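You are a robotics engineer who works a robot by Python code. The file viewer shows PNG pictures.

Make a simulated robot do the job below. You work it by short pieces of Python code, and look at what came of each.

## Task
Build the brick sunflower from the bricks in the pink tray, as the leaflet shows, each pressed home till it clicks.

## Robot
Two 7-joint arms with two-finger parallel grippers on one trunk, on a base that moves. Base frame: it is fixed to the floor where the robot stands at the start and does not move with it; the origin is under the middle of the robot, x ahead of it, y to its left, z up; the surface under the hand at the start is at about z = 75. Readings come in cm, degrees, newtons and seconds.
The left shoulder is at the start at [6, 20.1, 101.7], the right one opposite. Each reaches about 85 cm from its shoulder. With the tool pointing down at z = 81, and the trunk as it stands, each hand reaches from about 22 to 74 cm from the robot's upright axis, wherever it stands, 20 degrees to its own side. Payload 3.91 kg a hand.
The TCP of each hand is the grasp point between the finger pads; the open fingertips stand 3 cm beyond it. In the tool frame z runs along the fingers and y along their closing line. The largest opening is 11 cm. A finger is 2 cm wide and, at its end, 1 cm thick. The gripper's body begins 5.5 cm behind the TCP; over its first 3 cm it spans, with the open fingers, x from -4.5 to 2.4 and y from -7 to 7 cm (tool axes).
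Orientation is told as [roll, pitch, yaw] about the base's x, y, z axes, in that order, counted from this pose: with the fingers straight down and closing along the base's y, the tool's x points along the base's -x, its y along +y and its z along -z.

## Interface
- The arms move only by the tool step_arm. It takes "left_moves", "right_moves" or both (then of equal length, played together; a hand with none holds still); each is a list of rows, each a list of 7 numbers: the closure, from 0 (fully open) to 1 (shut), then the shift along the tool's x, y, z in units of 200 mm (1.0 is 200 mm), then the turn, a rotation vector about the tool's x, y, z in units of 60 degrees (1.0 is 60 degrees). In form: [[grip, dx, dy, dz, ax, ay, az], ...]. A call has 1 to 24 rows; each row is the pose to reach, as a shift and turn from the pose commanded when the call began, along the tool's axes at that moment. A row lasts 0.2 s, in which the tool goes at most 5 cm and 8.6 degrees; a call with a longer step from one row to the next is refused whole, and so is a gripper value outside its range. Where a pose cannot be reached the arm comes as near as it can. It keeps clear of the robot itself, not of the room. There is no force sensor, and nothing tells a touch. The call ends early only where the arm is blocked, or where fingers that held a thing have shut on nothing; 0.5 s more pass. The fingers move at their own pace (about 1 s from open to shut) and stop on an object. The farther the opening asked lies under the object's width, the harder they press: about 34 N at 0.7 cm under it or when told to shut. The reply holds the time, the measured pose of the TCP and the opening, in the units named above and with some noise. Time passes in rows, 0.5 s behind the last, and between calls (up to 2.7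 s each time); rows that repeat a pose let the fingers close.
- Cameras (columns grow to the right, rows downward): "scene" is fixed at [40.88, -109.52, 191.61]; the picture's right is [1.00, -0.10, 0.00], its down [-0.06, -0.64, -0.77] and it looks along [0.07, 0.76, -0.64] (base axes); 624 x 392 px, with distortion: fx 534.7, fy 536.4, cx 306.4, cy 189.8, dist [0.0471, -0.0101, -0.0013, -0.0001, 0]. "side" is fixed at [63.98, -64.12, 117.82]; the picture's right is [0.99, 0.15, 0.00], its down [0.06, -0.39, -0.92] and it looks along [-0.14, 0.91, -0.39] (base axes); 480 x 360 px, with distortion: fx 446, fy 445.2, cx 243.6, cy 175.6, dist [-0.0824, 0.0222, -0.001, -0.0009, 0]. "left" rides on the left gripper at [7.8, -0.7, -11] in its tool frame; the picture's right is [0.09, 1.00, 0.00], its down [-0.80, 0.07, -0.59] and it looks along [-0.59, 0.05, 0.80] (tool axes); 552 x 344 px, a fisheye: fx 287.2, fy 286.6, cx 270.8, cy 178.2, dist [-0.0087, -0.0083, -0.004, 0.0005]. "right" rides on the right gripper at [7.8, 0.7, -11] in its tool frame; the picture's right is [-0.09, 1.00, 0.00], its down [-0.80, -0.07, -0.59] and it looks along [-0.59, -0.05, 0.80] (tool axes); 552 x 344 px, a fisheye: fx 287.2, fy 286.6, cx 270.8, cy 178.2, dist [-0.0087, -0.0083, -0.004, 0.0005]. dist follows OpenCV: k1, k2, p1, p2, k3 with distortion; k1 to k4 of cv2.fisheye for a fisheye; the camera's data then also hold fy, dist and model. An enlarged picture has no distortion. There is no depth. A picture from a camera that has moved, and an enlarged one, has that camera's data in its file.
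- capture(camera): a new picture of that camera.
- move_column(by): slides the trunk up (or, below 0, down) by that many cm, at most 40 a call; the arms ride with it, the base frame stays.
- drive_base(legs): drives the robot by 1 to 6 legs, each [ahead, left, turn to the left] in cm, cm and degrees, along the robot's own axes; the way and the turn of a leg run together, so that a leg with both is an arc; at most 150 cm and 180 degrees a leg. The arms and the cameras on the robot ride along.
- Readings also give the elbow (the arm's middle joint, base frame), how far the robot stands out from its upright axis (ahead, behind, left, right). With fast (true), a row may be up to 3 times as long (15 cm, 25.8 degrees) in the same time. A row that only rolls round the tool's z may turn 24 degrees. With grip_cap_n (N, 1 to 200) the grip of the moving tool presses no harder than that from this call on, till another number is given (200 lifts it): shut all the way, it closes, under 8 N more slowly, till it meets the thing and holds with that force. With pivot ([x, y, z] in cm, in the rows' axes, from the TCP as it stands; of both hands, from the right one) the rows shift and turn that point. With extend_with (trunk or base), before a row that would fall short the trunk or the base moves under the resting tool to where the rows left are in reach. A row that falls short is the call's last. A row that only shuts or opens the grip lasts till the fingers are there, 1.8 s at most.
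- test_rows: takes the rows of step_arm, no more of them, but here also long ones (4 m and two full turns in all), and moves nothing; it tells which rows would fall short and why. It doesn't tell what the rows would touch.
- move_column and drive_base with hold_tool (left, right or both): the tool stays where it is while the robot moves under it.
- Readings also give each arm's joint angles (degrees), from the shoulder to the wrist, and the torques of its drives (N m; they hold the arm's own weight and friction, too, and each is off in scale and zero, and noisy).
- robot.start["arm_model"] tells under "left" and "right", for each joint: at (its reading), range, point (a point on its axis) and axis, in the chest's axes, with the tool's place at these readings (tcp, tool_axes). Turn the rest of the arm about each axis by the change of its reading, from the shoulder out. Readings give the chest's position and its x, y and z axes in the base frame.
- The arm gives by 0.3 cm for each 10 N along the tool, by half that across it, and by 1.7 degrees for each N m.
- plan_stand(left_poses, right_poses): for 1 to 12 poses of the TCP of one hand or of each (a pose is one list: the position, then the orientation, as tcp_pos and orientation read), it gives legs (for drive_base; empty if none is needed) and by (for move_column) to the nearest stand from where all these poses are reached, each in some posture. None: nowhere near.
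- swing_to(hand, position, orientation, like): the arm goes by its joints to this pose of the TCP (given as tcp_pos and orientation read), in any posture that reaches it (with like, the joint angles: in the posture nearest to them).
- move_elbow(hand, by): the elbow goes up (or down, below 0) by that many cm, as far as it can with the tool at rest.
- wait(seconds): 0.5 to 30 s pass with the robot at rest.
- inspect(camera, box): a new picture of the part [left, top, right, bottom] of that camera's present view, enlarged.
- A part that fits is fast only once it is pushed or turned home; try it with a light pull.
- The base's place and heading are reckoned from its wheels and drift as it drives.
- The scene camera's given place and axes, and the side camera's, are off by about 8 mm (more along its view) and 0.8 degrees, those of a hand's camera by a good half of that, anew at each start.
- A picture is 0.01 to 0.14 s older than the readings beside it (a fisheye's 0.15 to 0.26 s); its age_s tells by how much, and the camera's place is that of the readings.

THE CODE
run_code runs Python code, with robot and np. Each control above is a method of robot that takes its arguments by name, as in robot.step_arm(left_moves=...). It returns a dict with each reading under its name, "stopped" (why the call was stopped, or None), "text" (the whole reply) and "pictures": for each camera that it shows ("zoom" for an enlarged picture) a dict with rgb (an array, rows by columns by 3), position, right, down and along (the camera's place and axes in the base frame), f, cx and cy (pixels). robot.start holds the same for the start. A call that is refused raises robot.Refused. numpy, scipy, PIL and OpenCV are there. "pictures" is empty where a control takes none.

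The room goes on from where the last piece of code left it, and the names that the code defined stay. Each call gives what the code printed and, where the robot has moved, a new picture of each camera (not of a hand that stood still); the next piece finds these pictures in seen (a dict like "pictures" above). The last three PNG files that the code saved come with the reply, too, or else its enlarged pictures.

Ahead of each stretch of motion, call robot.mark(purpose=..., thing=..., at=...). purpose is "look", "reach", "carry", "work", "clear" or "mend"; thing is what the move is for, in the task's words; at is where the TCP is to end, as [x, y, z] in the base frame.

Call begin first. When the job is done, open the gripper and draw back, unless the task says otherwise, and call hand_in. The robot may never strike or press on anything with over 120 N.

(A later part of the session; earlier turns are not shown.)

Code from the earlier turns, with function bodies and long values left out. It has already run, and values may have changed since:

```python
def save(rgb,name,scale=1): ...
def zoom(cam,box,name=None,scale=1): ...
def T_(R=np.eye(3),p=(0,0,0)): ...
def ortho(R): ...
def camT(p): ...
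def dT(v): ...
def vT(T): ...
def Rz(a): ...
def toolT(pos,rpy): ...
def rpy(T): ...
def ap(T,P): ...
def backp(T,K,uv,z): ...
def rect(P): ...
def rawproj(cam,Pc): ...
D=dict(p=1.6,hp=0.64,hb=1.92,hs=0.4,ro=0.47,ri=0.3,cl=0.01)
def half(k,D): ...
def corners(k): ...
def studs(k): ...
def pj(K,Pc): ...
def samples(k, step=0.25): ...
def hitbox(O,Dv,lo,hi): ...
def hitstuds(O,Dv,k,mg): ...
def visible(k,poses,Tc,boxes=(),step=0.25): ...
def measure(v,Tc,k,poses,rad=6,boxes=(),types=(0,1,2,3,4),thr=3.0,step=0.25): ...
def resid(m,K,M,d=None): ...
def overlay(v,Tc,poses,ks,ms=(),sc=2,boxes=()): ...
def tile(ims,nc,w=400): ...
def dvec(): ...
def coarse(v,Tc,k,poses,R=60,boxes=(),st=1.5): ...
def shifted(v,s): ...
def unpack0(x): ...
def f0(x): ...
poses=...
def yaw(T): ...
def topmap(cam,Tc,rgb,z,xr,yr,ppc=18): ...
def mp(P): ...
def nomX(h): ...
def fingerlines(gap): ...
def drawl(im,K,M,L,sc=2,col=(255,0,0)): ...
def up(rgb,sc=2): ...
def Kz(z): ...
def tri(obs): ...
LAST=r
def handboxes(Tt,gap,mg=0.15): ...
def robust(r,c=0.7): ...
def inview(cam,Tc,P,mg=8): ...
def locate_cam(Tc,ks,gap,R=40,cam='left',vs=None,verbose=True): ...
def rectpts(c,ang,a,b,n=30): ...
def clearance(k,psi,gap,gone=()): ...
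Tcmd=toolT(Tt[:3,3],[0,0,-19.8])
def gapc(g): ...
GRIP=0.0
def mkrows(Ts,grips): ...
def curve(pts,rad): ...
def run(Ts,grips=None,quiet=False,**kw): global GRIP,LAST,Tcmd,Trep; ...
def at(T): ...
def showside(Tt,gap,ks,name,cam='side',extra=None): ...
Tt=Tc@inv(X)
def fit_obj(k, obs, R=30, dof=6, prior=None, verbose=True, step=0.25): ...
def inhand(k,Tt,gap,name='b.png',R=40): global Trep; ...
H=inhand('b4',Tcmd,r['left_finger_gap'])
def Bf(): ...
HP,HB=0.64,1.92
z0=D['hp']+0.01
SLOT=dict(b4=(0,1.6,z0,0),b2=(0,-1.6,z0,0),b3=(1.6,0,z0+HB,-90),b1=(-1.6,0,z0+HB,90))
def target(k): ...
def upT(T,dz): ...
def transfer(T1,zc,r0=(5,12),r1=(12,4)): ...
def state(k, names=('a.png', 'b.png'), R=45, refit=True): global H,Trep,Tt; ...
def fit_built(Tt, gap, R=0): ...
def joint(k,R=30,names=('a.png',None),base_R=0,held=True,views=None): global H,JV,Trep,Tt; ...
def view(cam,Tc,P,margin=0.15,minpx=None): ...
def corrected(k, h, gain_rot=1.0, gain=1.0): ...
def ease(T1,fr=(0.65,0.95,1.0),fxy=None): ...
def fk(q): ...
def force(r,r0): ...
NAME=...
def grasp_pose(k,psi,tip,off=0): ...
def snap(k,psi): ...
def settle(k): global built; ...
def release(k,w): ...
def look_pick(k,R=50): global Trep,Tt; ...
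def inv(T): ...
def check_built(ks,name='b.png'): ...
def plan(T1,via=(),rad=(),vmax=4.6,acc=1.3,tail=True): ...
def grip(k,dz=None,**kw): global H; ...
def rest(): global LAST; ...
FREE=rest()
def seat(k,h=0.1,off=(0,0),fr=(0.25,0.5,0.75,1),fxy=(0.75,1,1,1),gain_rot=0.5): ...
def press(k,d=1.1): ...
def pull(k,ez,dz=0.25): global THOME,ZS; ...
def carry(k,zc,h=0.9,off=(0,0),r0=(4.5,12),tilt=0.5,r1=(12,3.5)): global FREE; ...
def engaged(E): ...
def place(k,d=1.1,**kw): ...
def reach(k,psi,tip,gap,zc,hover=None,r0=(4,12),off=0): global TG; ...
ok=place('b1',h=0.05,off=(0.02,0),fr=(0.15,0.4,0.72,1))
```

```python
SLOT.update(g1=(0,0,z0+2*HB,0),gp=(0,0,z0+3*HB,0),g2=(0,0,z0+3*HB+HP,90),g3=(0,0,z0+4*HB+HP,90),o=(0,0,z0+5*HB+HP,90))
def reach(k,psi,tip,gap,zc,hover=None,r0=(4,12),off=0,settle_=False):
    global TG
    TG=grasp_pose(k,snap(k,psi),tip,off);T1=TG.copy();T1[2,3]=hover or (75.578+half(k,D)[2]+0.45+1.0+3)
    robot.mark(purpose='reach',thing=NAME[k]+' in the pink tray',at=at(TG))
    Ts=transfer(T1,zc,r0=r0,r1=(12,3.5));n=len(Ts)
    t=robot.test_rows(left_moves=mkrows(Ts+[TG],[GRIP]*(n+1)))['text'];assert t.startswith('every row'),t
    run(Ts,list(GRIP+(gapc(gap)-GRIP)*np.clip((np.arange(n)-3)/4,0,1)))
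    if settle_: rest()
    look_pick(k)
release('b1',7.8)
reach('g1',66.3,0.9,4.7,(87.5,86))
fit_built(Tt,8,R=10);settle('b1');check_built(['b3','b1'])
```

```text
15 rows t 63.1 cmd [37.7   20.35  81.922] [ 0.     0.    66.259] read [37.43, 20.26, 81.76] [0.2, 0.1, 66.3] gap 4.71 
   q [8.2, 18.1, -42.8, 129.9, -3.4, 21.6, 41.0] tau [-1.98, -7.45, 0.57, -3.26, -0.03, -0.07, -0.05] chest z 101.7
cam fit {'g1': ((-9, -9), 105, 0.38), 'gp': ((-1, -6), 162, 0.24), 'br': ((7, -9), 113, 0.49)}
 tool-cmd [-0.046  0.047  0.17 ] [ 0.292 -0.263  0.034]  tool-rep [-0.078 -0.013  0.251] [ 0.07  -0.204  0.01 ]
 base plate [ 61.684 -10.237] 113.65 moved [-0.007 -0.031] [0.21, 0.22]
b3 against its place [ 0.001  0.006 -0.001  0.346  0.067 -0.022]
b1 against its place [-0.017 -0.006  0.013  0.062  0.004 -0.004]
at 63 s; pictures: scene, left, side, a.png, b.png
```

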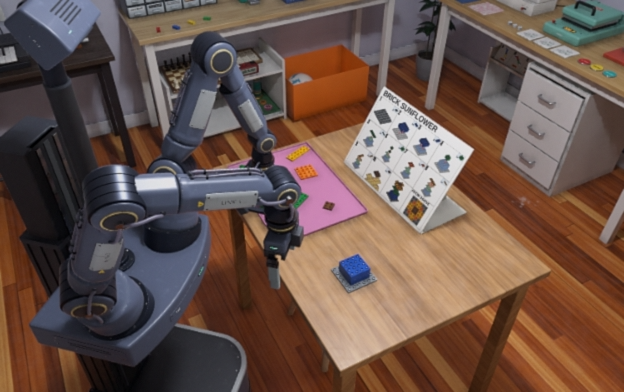

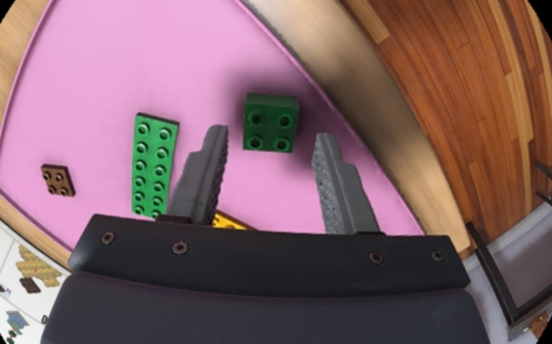

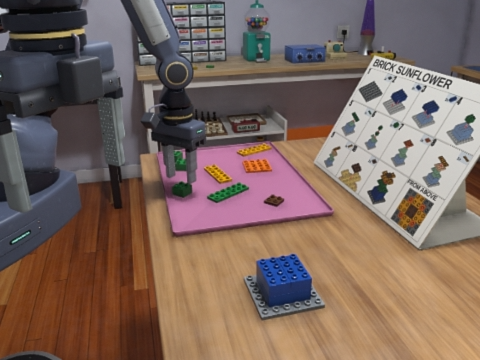

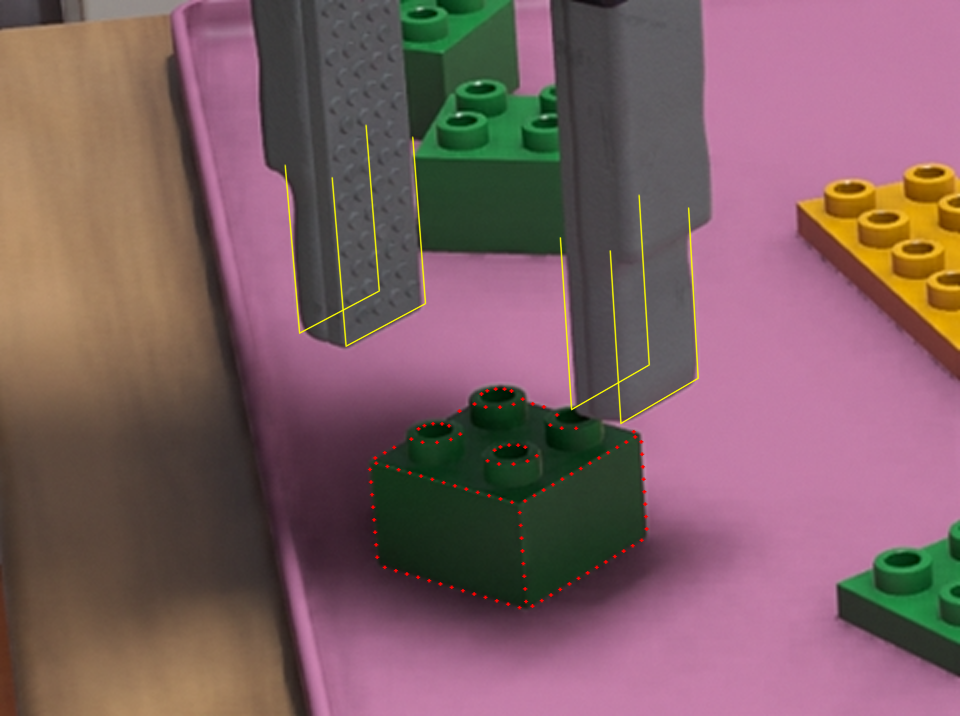

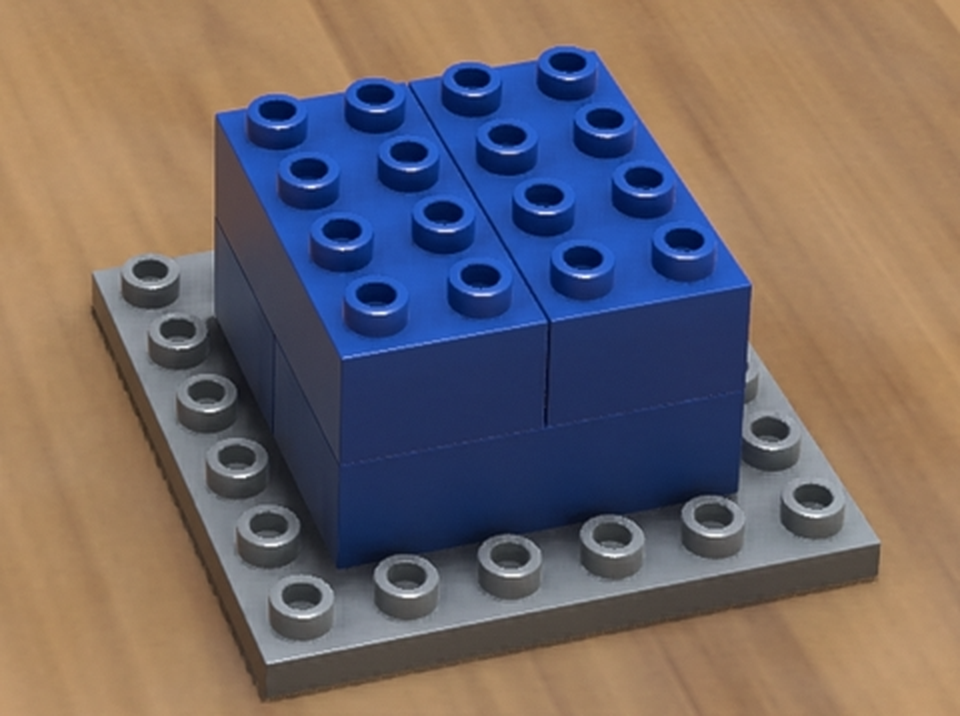

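```python
grip('g1',dz=0.08)
assert 2.9<LAST['left_finger_gap']<3.25
E=carry('g1',(86,89.5))
```

```text
5 rows t 65.1 cmd [37.746 20.303 79.398] [ 0.     0.    66.259] read [37.31, 20.39, 79.31] [0.3, 0.2, 66.4] gap 3.06 
   q [14.9, 22.9, -37.3, 129.6, 0.8, 16.8, 37.2] tau [-2.06, -8.83, 0.33, -2.74, -0.06, -0.05, -0.07] chest z 101.7
 fit g1 [(2, -8)] [(136, 0.35)]
 in hand (x ahead, z up): [-0.062  0.02  -3.969] [ 0.09  -0.286  0.852] rep [37.428 20.446 79.316] [ 0.27   0.058 66.332]
goal [ 61.725 -10.252  83.617] [ 0.143 -0.426 23.553]
15 rows t 68.4 cmd [ 61.725 -10.252  84.517] [ 0.143 -0.426 23.553] read [61.47, -10.25, 84.35] [0.2, -0.4, 23.7] gap 3.06 
   q [-14.8, 52.8, -23.1, 75.6, -2.9, 53.7, 45.5] tau [-4.98, -16.04, 0.62, -6.72, -0.02, -0.09, -0.11] chest z 101.7
rest t 68.9 [61.47, -10.25, 84.36] [0.2, -0.4, 23.7]
 fits [('le', 'g1', 86, 0.76), ('le', 'base', 196, 0.4), ('le', 'b1', 133, 0.36), ('si', 'g1', 62, 0.25), ('si', 'b1', 131, 0.42), ('si', 'base', 291, 0.27), ('sc', 'g1', 66, 0.21), ('sc', 'base', 271, 0.33), ('sc', 'b1', 132, 0.28)]
 OFFSET (U,W,up | rot) [-0.037  0.055  0.932 -0.367 -0.197  0.112] 
 in hand [-0.074 -0.001 -3.938] [ 0.    -0.586  0.481]  base [ 61.687 -10.238  75.176] 113.59
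 tool-cmd [-0.063  0.047  0.002] [ 0.075 -0.251  0.147]  tool-read [0.01  0.029 0.002] [-0.057 -0.196 -0.053]
at 69 s; pictures: scene, left, side, a.png, b.png
```

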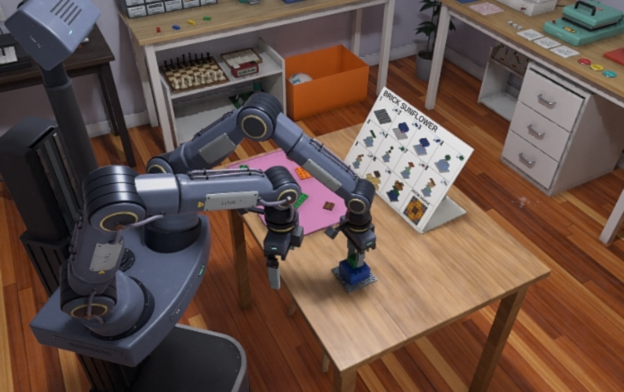

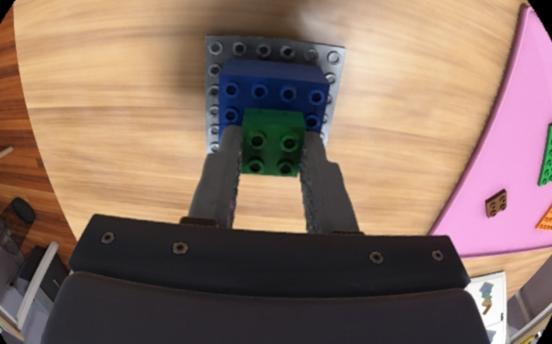

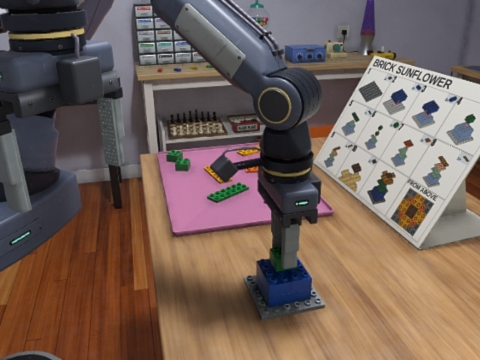

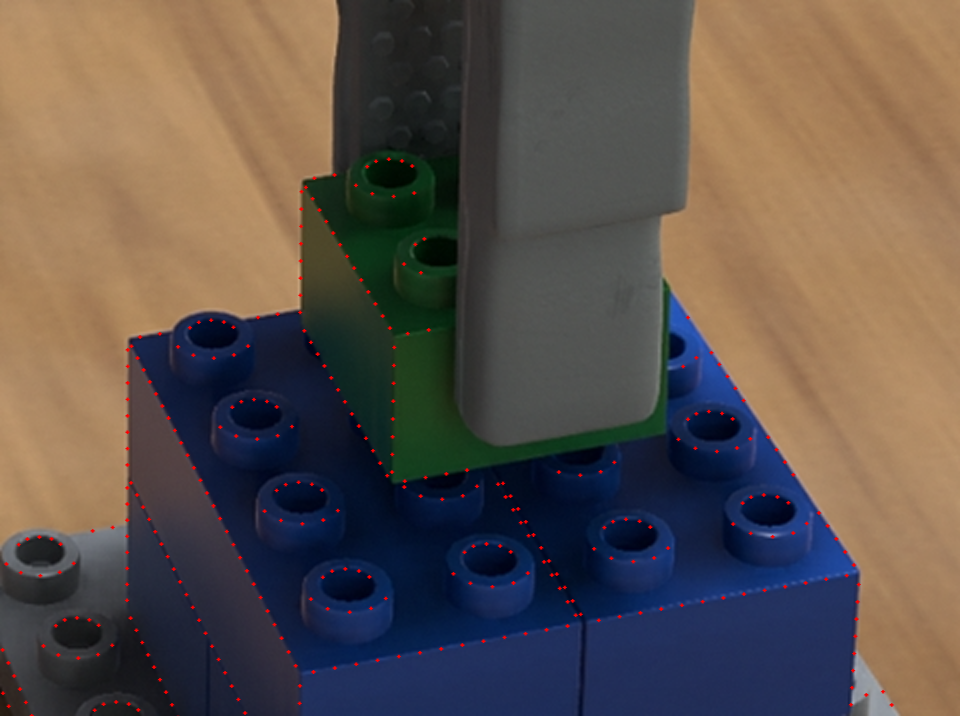

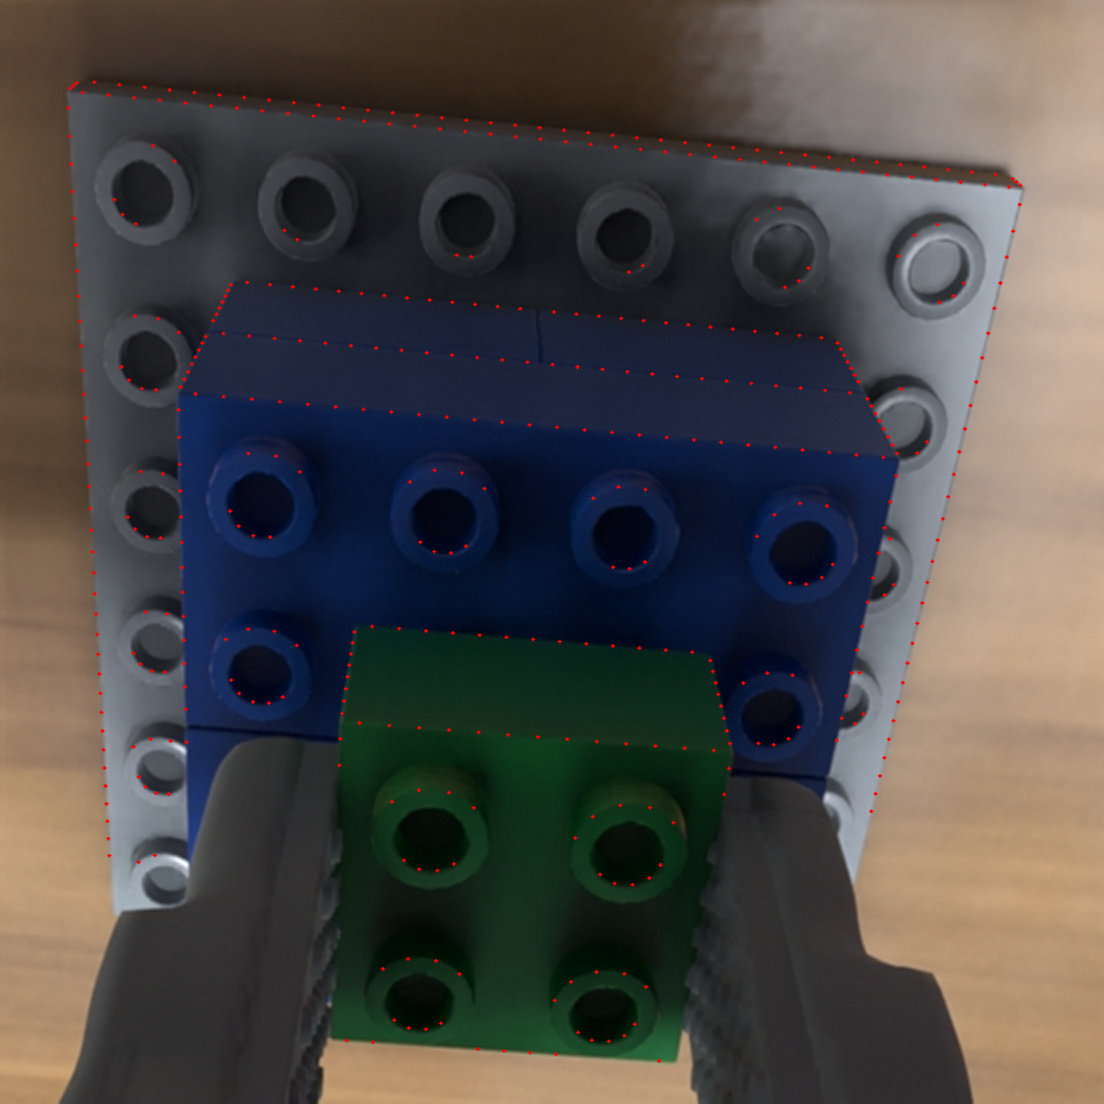

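```python
ok=place('g1',d=1.0,h=0.05);print(ok)
```

```text
4 rows t 69.9 cmd [ 61.792 -10.297  83.634] [ 0.327 -0.328 23.495] read [61.66, -10.3, 83.77] [0.3, -0.4, 23.7] gap 3.06 
   q [-14.5, 53.5, -23.0, 75.5, -2.9, 53.2, 45.5] tau [-4.33, -13.93, 0.63, -5.44, 0.06, -0.3, -0.13] chest z 101.71
rest t 70.4 [61.66, -10.3, 83.76] [0.2, -0.4, 23.7]
force [ 0.533 -0.478 -4.562]
 fits [('le', 'g1', 84, 0.44), ('le', 'base', 194, 0.35), ('le', 'b1', 127, 0.44), ('si', 'g1', 60, 0.19), ('si', 'b1', 126, 0.41), ('si', 'base', 289, 0.27), ('sc', 'g1', 66, 0.18), ('sc', 'base', 265, 0.23), ('sc', 'b1', 125, 0.31)]
 OFFSET (U,W,up | rot) [-0.005 -0.005  0.334 -0.245 -0.481  0.056] 
 in hand [-0.077  0.004 -3.927] [-0.008 -0.449  0.205]  base [ 61.688 -10.241  75.176] 113.64
 tool-cmd [-0.072  0.045  0.275] [-0.123 -0.358  0.21 ]  tool-read [-0.088 -0.01  -0.035] [-0.027 -0.176 -0.019]
4 rows t 71.5 cmd [ 61.792 -10.297  82.634] [ 0.327 -0.328 23.495] read [61.44, -10.27, 83.41] [0.3, -0.4, 23.7] gap 3.06 
   q [-14.2, 54.1, -22.9, 75.0, -2.8, 53.1, 45.5] tau [-2.34, -6.78, 0.97, -2.77, 0.25, -1.07, -0.07] chest z 101.79
force [  4.277  -1.377 -22.099]
 fits [('le', 'g1', 84, 0.63), ('le', 'base', 195, 0.36), ('le', 'b1', 127, 0.41), ('si', 'g1', 60, 0.28), ('si', 'b1', 122, 0.32), ('si', 'base', 287, 0.27), ('sc', 'g1', 61, 0.23), ('sc', 'base', 266, 0.23), ('sc', 'b1', 123, 0.34)]
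 OFFSET (U,W,up | rot) [-0.    -0.006  0.021 -0.045 -0.57   0.097] 
 in hand [-0.076  0.007 -3.926] [ 0.028 -0.331  0.059]  base [ 61.689 -10.242  75.176] 113.65
 tool-cmd [-0.059  0.038  0.961] [-0.041 -0.302  0.219]  tool-read [-0.018 -0.035 -0.033] [-0.074 -0.136 -0.055]
rest t 73.0 [61.48, -10.31, 83.81] [0.2, -0.4, 23.7]
force [ 0.166 -0.081  0.276]
 fits [('le', 'g1', 85, 0.63), ('le', 'base', 201, 0.42), ('le', 'b1', 129, 0.38), ('si', 'g1', 58, 0.23), ('si', 'b1', 125, 0.38), ('si', 'base', 292, 0.31), ('sc', 'g1', 63, 0.25), ('sc', 'base', 269, 0.14), ('sc', 'b1', 126, 0.29)]
 OFFSET (U,W,up | rot) [-0.004 -0.009  0.02  -0.17  -0.529 -0.02 ] 
 in hand [-0.078  0.002 -3.923] [-0.069 -0.418  0.063]  base [ 61.601 -10.218  75.614] 113.73
 tool-cmd [-0.149  0.067  0.086] [-0.08  -0.265  0.288]  tool-read [-0.043  0.105 -0.018] [ 0.005 -0.134  0.025]
 base plate lifted by 0.438
True
at 73 s; pictures: scene, left, side, b.png, a.png
```

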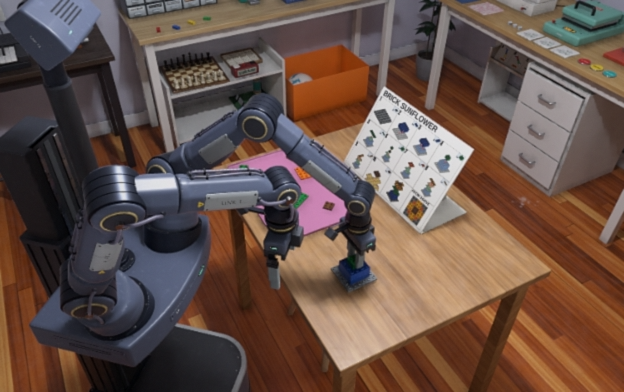

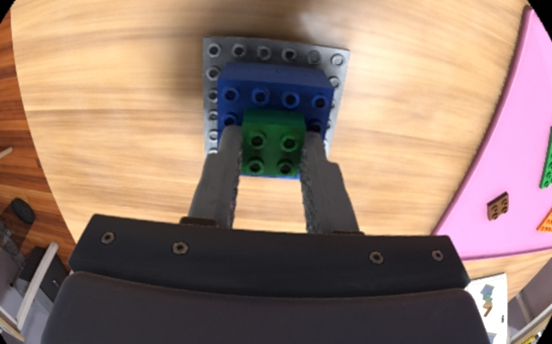

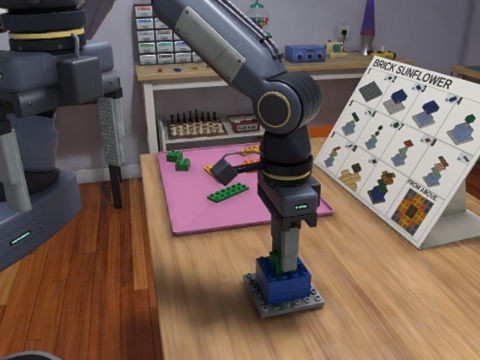

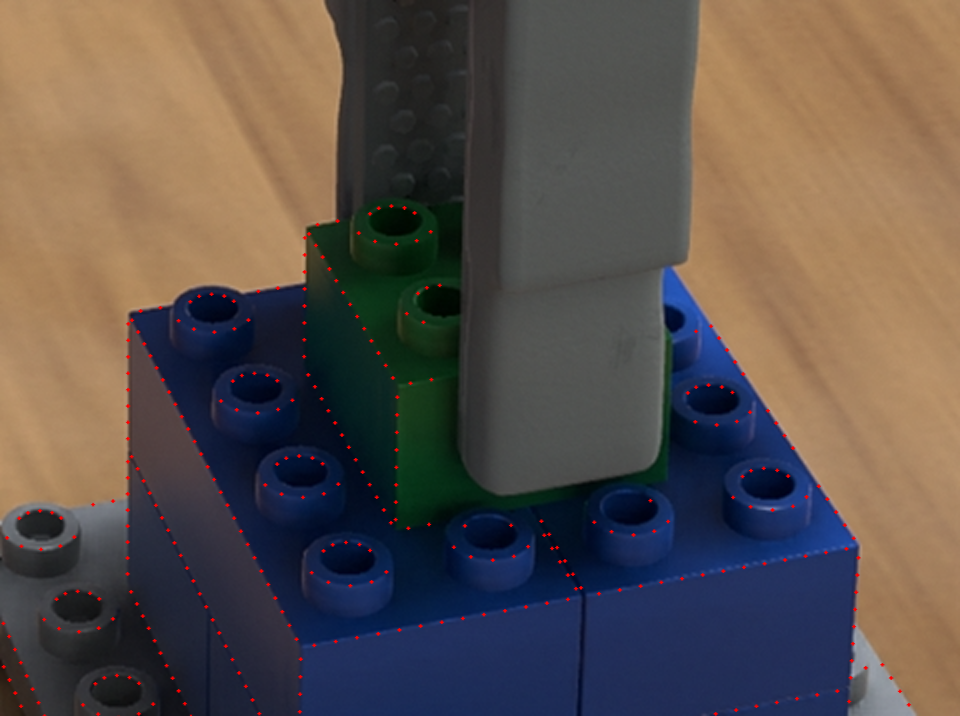

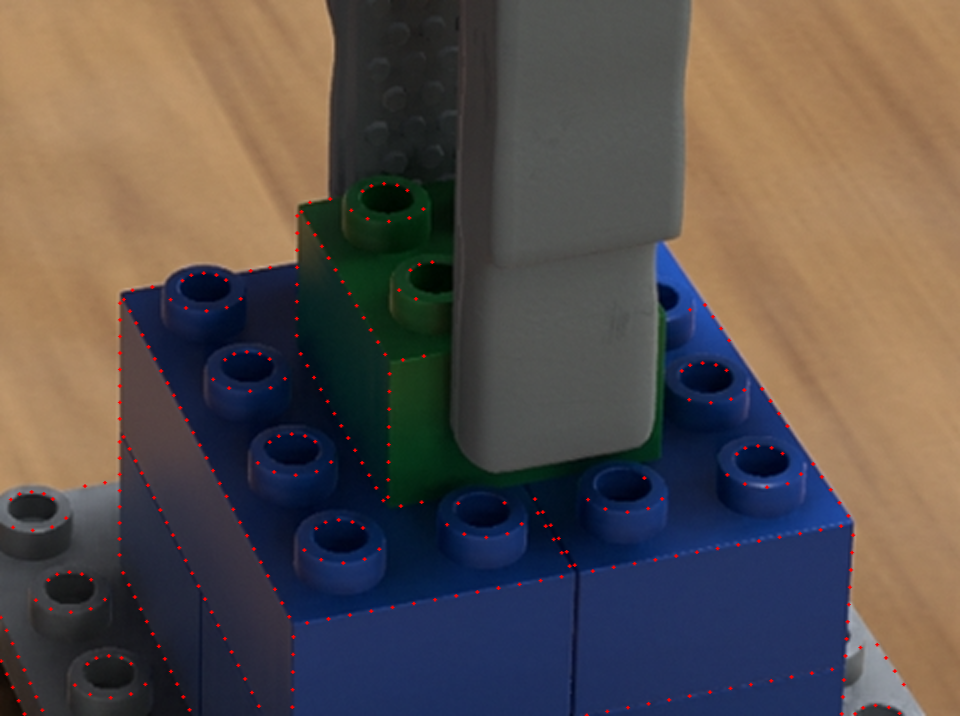

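```python
def release(k,w):
    T=upT(Tcmd,-(poses['base'][2,3]-75.176)-0.08)
    robot.mark(purpose='clear',thing=NAME[k],at=at(T))
    run([T,T],[GRIP,gapc(w)],quiet=True);settle(k)
release('g1',4.8)
reach('gp',52.8,0.1,4.8,(89.5,85),settle_=True)
fit_built(Tt,8,R=10);settle('g1');check_built(['g1'])
```

```text
14 rows t 77.1 cmd [47.715 21.496 80.65 ] [ 0.     0.    52.833] read [47.45, 21.39, 80.54] [0.0, 0.4, 52.8] gap 4.84 
   q [15.3, 29.4, -32.7, 110.0, 1.7, 31.1, 28.6] tau [-2.89, -11.37, 0.29, -4.56, -0.06, -0.1, -0.02] chest z 101.81
rest t 77.6 [47.46, 21.39, 80.53] [0.0, 0.4, 52.8]
cam fit {'g2': ((6, -1), 126, 0.45), 'y1': ((2, -3), 106, 0.2), 'gp': ((3, -4), 205, 0.53), 'br': ((4, -6), 97, 0.36)}
 tool-cmd [0.009 0.089 0.017] [ 0.127  0.15  -0.055]  tool-rep [ 0.072  0.016 -0.01 ] [-0.041 -0.187  0.05 ]
 base plate [ 61.657 -10.249] 113.72 moved [ 0.056 -0.031] [0.21, 0.22]
g1 against its place [ 0.014  0.     0.007  0.177 -0.28   0.046]
at 78 s; pictures: scene, left, side, a.png, b.png
```

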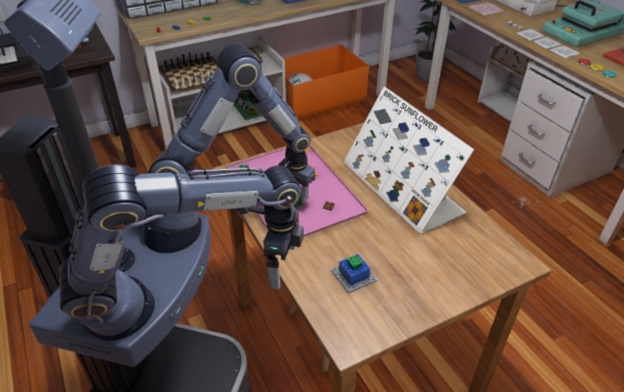

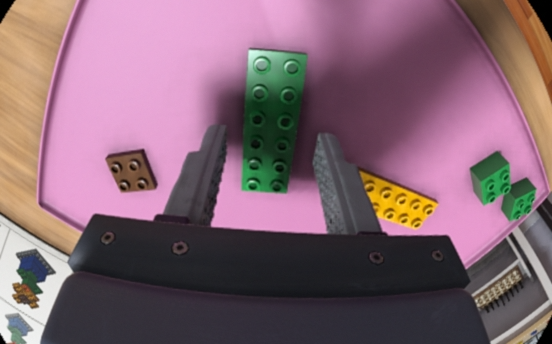

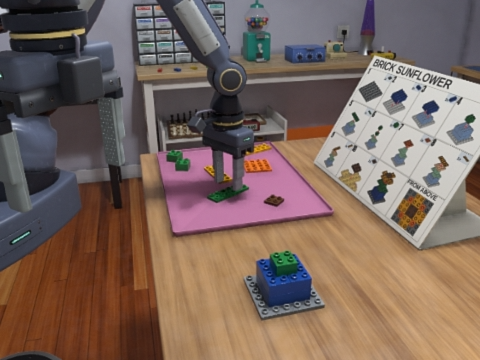

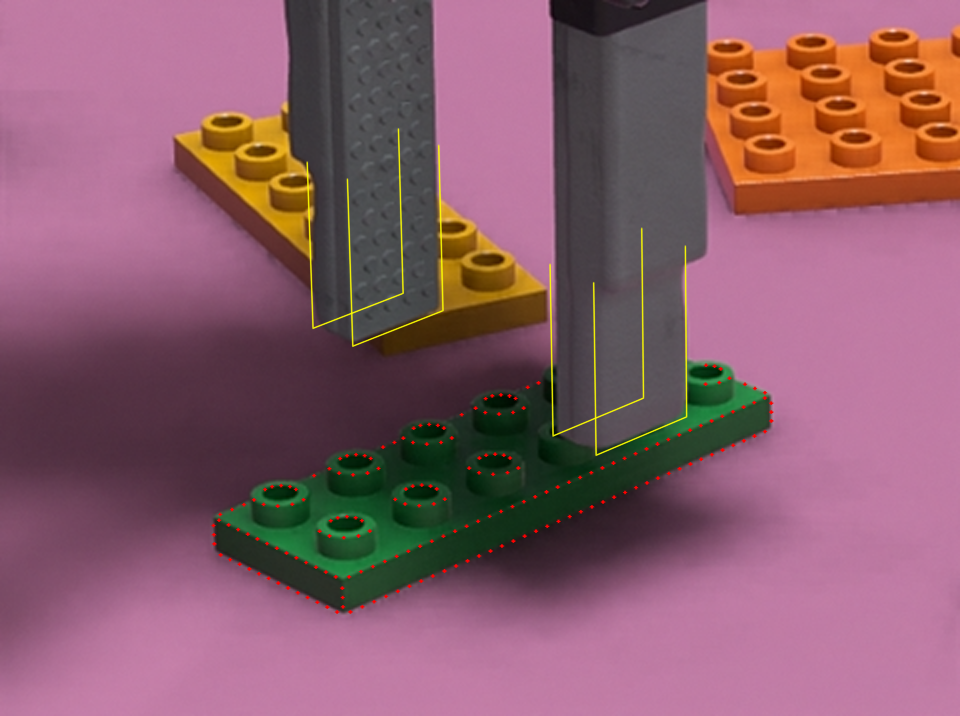

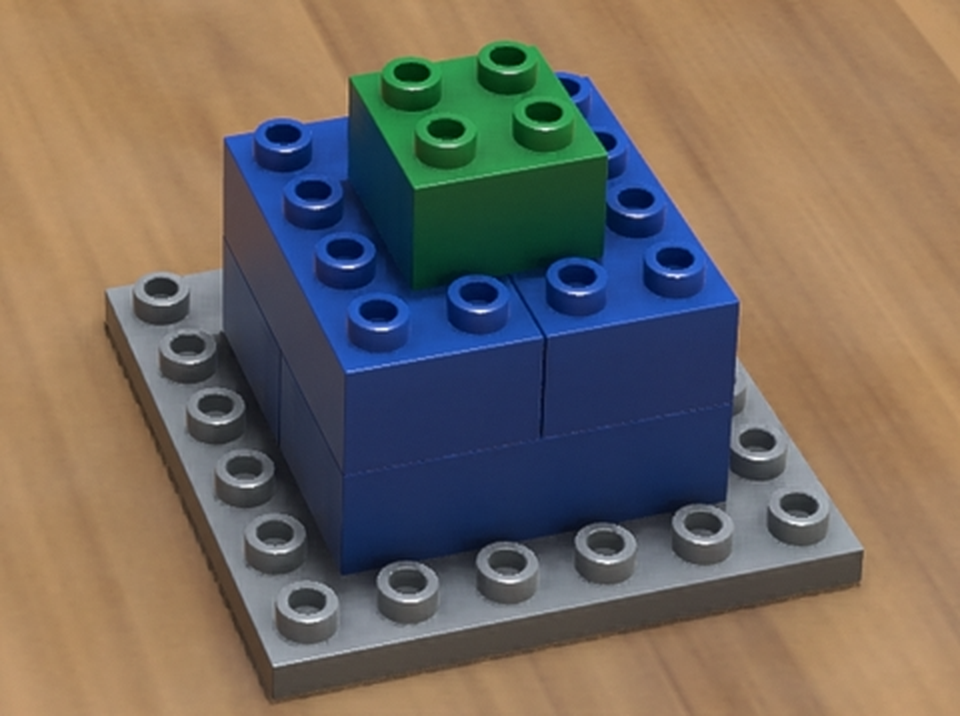

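```python
def grip(k,dz=None,tail=False,R=40,**kw):
    global H
    T1=TG.copy();e=Tt[:3,3]-Tcmd[:3,3]
    if dz is not None: e[2]=dz
    T1[:3,3]-=e
    Ts=plan(T1,acc=1.0,tail=tail);r=run(Ts+[T1],[GRIP]*len(Ts)+[1.0],**kw)
    H=inhand(k,TG,r['left_finger_gap'],R=R)
grip('gp',tail=True)
showside(TG,LAST['left_finger_gap'],['gp'],'a.png');
```

```text
5 rows t 79.7 cmd [47.706 21.408 78.661] [ 0.     0.    52.833] read [47.53, 21.42, 78.46] [0.1, 0.1, 52.8] gap 3.06 
   q [17.3, 32.3, -31.1, 110.2, 3.1, 27.6, 27.7] tau [-3.1, -11.95, 0.26, -4.27, -0.08, -0.03, -0.07] chest z 101.81
 fit gp [(1, 1)] [(268, 0.32)]
 in hand (x ahead, z up): [ 0.036  0.017 -3.091] [-0.003 -0.333  0.21 ] rep [47.472 21.509 78.443] [ 0.014  0.05  52.784]
at 80 s; pictures: scene, left, side, b.png, a.png
```

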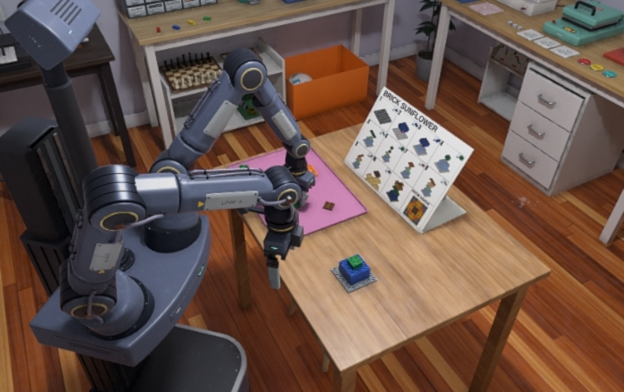

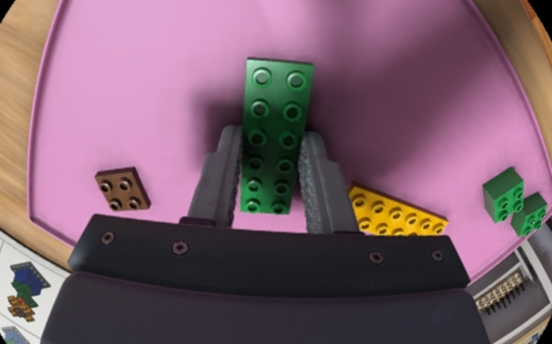

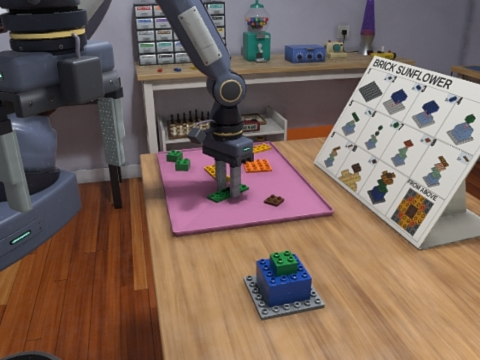

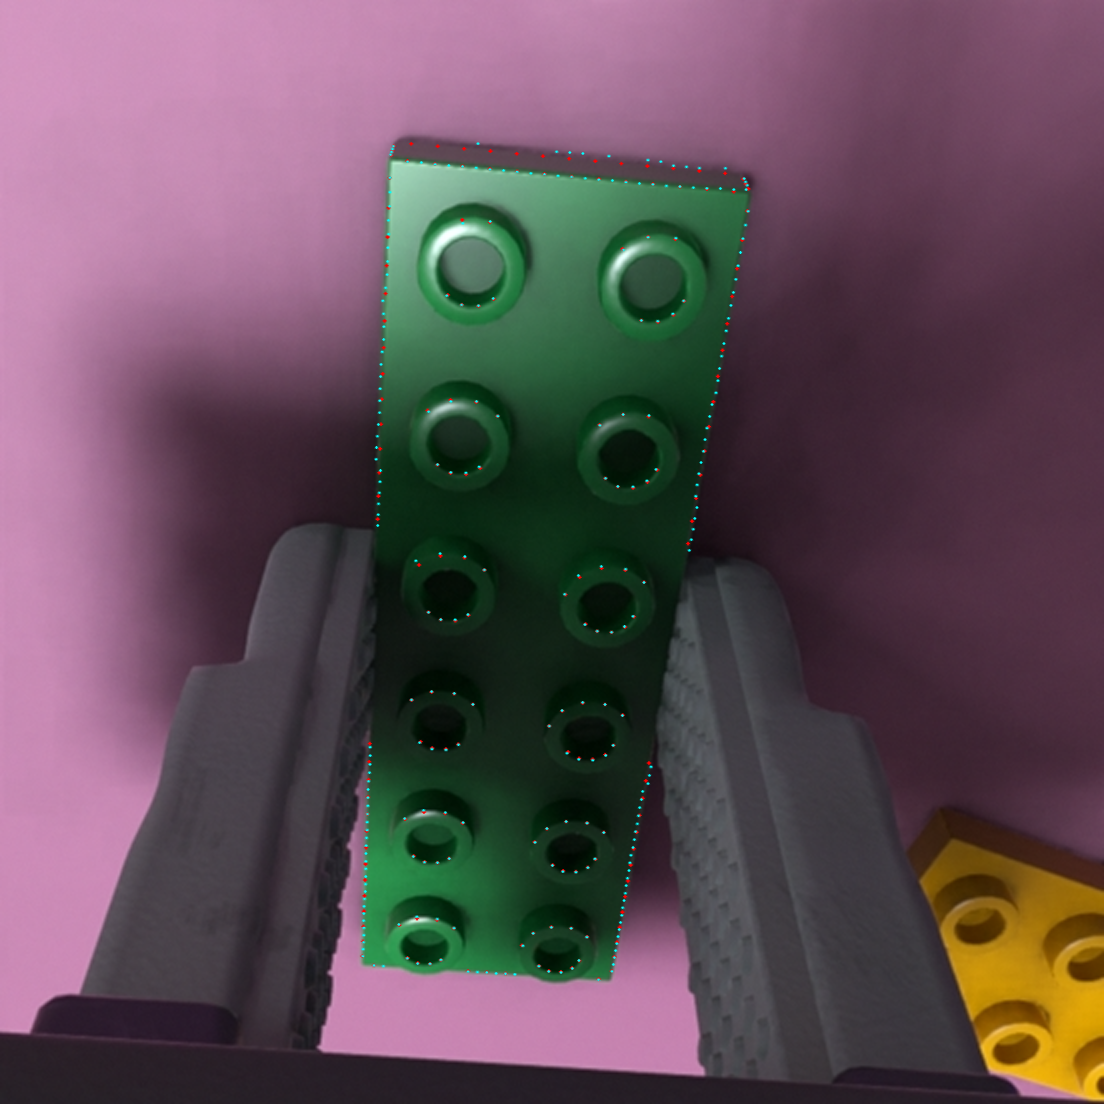

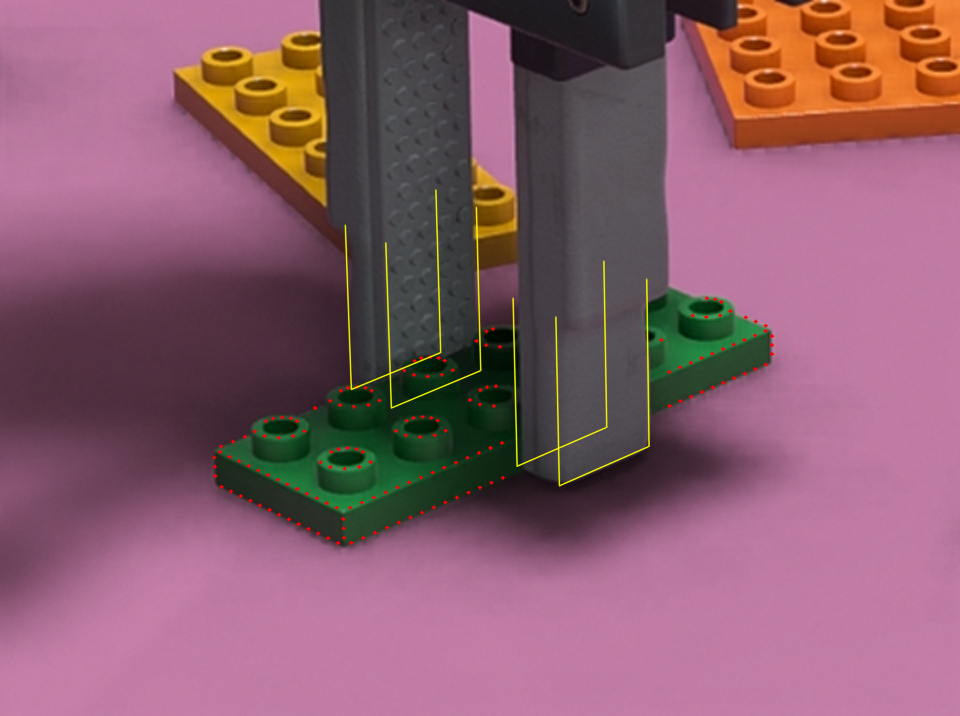

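```python
E=carry('gp',(86,90.5))
```

```text
goal [ 61.629 -10.289  84.659] [ 0.167 -0.105 23.72 ]
14 rows t 82.8 cmd [ 61.629 -10.289  85.559] [ 0.167 -0.105 23.72 ] read [61.41, -10.37, 85.52] [0.2, 0.3, 23.6] gap 3.06 
   q [-14.9, 51.8, -22.7, 75.1, -2.9, 55.7, 45.5] tau [-5.04, -16.21, 0.6, -6.34, -0.06, -0.13, -0.09] chest z 101.69
rest t 83.3 [61.4, -10.34, 85.54] [0.2, 0.3, 23.6]
 fits [('le', 'gp', 189, 0.29), ('le', 'base', 200, 0.4), ('si', 'gp', 159, 0.33), ('si', 'g1', 46, 0.19), ('si', 'base', 285, 0.28), ('sc', 'gp', 131, 0.26), ('sc', 'base', 265, 0.22), ('sc', 'g1', 36, 0.22)]
 OFFSET (U,W,up | rot) [-0.167 -0.024  0.967 -0.131  0.426  0.17 ] 
 in hand [ 0.009  0.006 -3.054] [ 0.146 -0.288  0.312]  base [ 61.659 -10.243  75.176] 113.67
 tool-cmd [-0.11  -0.057  0.029] [-0.01   0.218 -0.031]  tool-read [-0.067 -0.02  -0.08 ] [-0.055 -0.139  0.002]
at 83 s; pictures: scene, left, side, a.png, b.png
```

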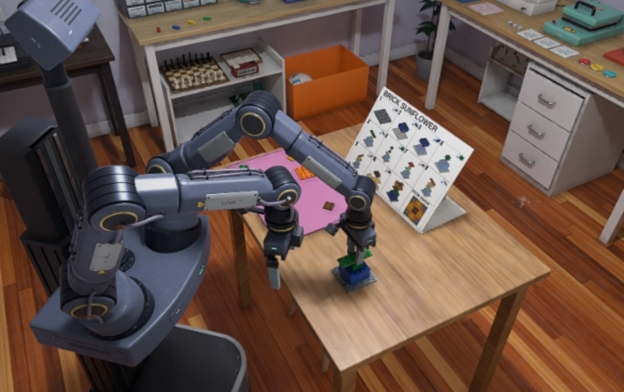

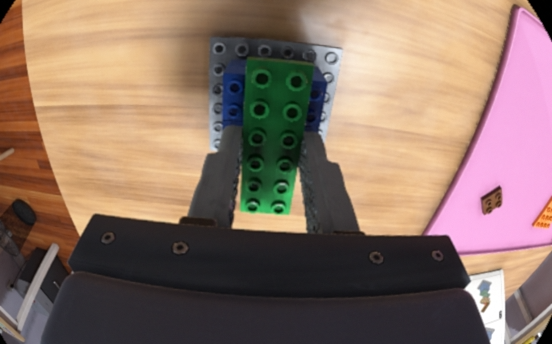

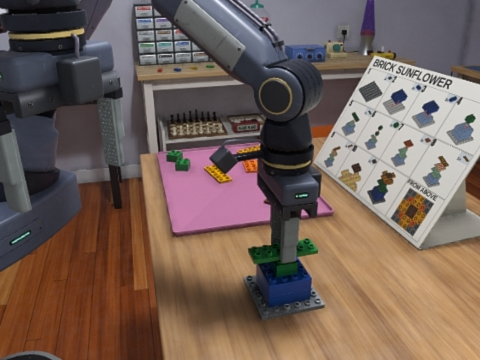

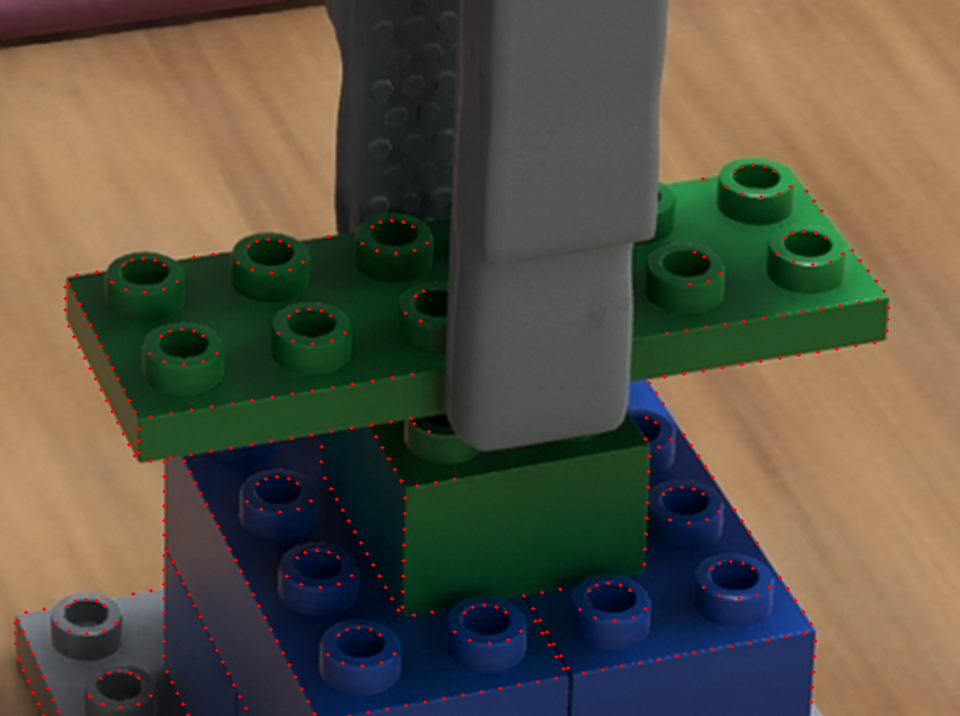

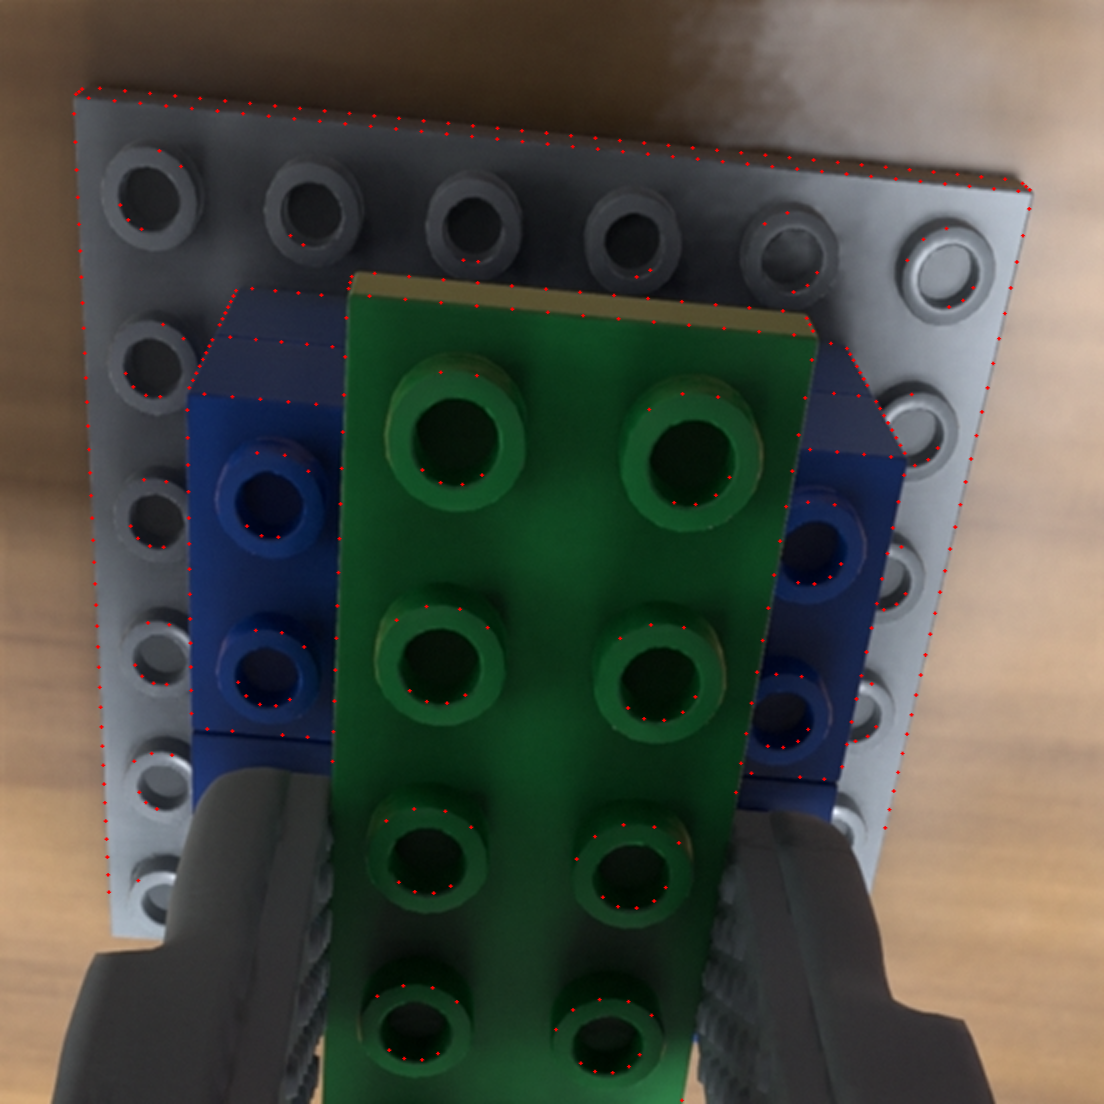

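```python
ok=place('gp',d=1.0,h=0.05);print(ok)
```

```text
4 rows t 84.3 cmd [ 61.763 -10.208  84.643] [ 0.232 -0.318 23.635] read [61.47, -10.3, 84.91] [0.3, -0.4, 23.6] gap 3.06 
   q [-14.9, 52.3, -22.9, 75.5, -3.2, 54.5, 45.6] tau [-3.5, -13.56, 0.32, -4.62, -0.24, -0.27, -0.09] chest z 101.7
rest t 84.8 [61.47, -10.28, 84.9] [0.0, -0.2, 23.5]
force [ 1.324  1.093 -7.838]
 fits [('le', 'gp', 188, 0.32), ('le', 'base', 200, 0.41), ('si', 'gp', 159, 0.25), ('si', 'g1', 35, 0.21), ('si', 'base', 288, 0.29), ('sc', 'gp', 134, 0.29), ('sc', 'base', 265, 0.22), ('sc', 'g1', 28, 0.25)]
 OFFSET (U,W,up | rot) [-0.007  0.074  0.411 -0.329 -0.092  0.112] 
 in hand [ 0.01   0.005 -3.063] [ 0.145 -0.362  0.35 ]  base [ 61.66  -10.245  75.176] 113.67
 tool-cmd [-0.167  0.008  0.399] [-0.2   -0.125 -0.003]  tool-read [-0.068  0.066 -0.015] [ 0.037 -0.184  0.039]
NOT ENGAGED
False
at 85 s; pictures: scene, left, side, a.png
```

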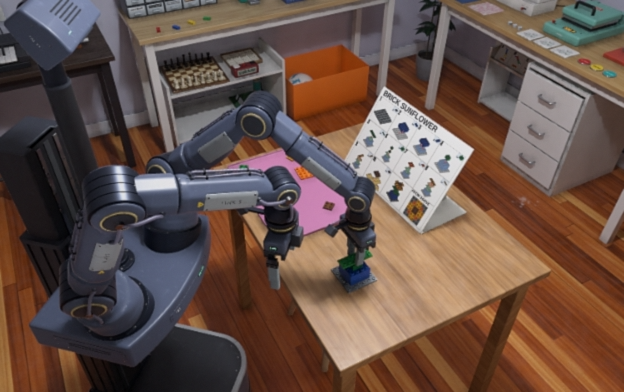

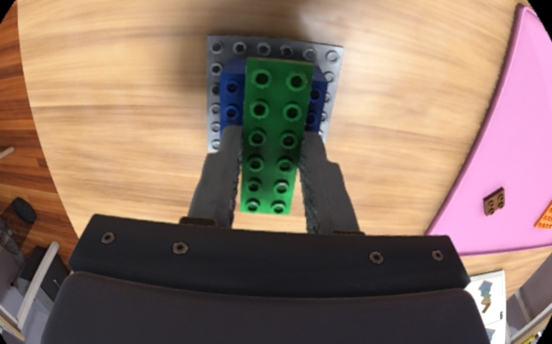

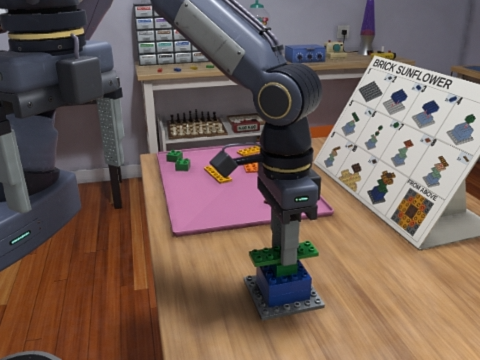

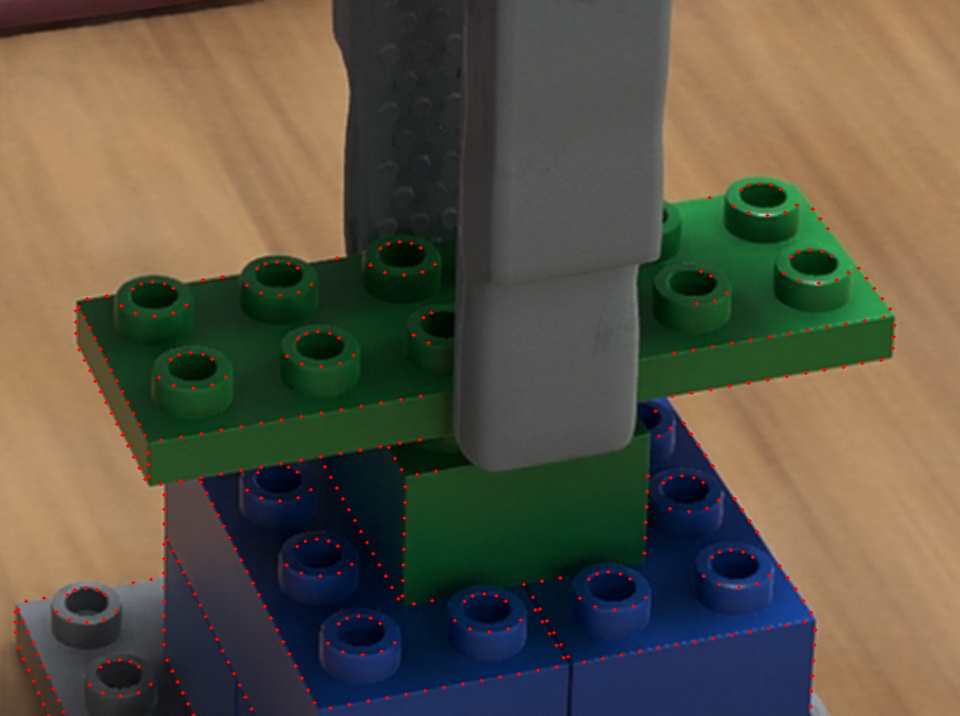

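```python
def nudge(k,duw,upz,downz):
    robot.mark(purpose='work',thing=NAME[k]+', eased onto its studs',at=at(target(k)@inv(H)))
    d=Bf()[:3,:2]@np.array(duw);A=upT(Tcmd,upz);A[:3,3]+=d*0.6;B=upT(Tcmd,upz*0.9);B[:3,3]+=d;C=upT(Tcmd,upz-downz);C[:3,3]+=d
    run([A,B,C]);r=rest();print('force',force(r,FREE));return joint(k)
E=nudge('gp',(0.0,-0.1),0.33,0.3)
```

```text
3 rows t 85.7 cmd [ 61.803 -10.3    84.673] [ 0.232 -0.318 23.635] read [61.54, -10.13, 84.61] [0.1, -0.4, 23.7] gap 3.06 
   q [-14.7, 52.5, -22.8, 75.3, -3.1, 54.4, 45.6] tau [-4.42, -13.45, 0.62, -5.63, 0.02, -0.08, -0.03] chest z 101.69
rest t 86.2 [61.55, -10.13, 84.61] [0.0, -0.3, 23.7]
force [ 1.012 -0.32  -6.101]
 fits [('le', 'gp', 189, 0.29), ('le', 'base', 195, 0.4), ('si', 'gp', 156, 0.32), ('si', 'g1', 31, 0.26), ('si', 'base', 286, 0.32), ('sc', 'gp', 133, 0.28), ('sc', 'base', 269, 0.19), ('sc', 'g1', 25, 0.15)]
 OFFSET (U,W,up | rot) [-0.012 -0.015  0.3   -0.288 -0.16   0.125] 
 in hand [ 0.005  0.007 -3.048] [ 0.114 -0.339  0.347]  base [ 61.721 -10.235  75.176] 113.68
 tool-cmd [-0.114  0.024  0.242] [-0.181 -0.19   0.053]  tool-read [-0.097 -0.098  0.052] [ 0.023 -0.154 -0.04 ]
at 86 s; pictures: scene, side, a.png
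```

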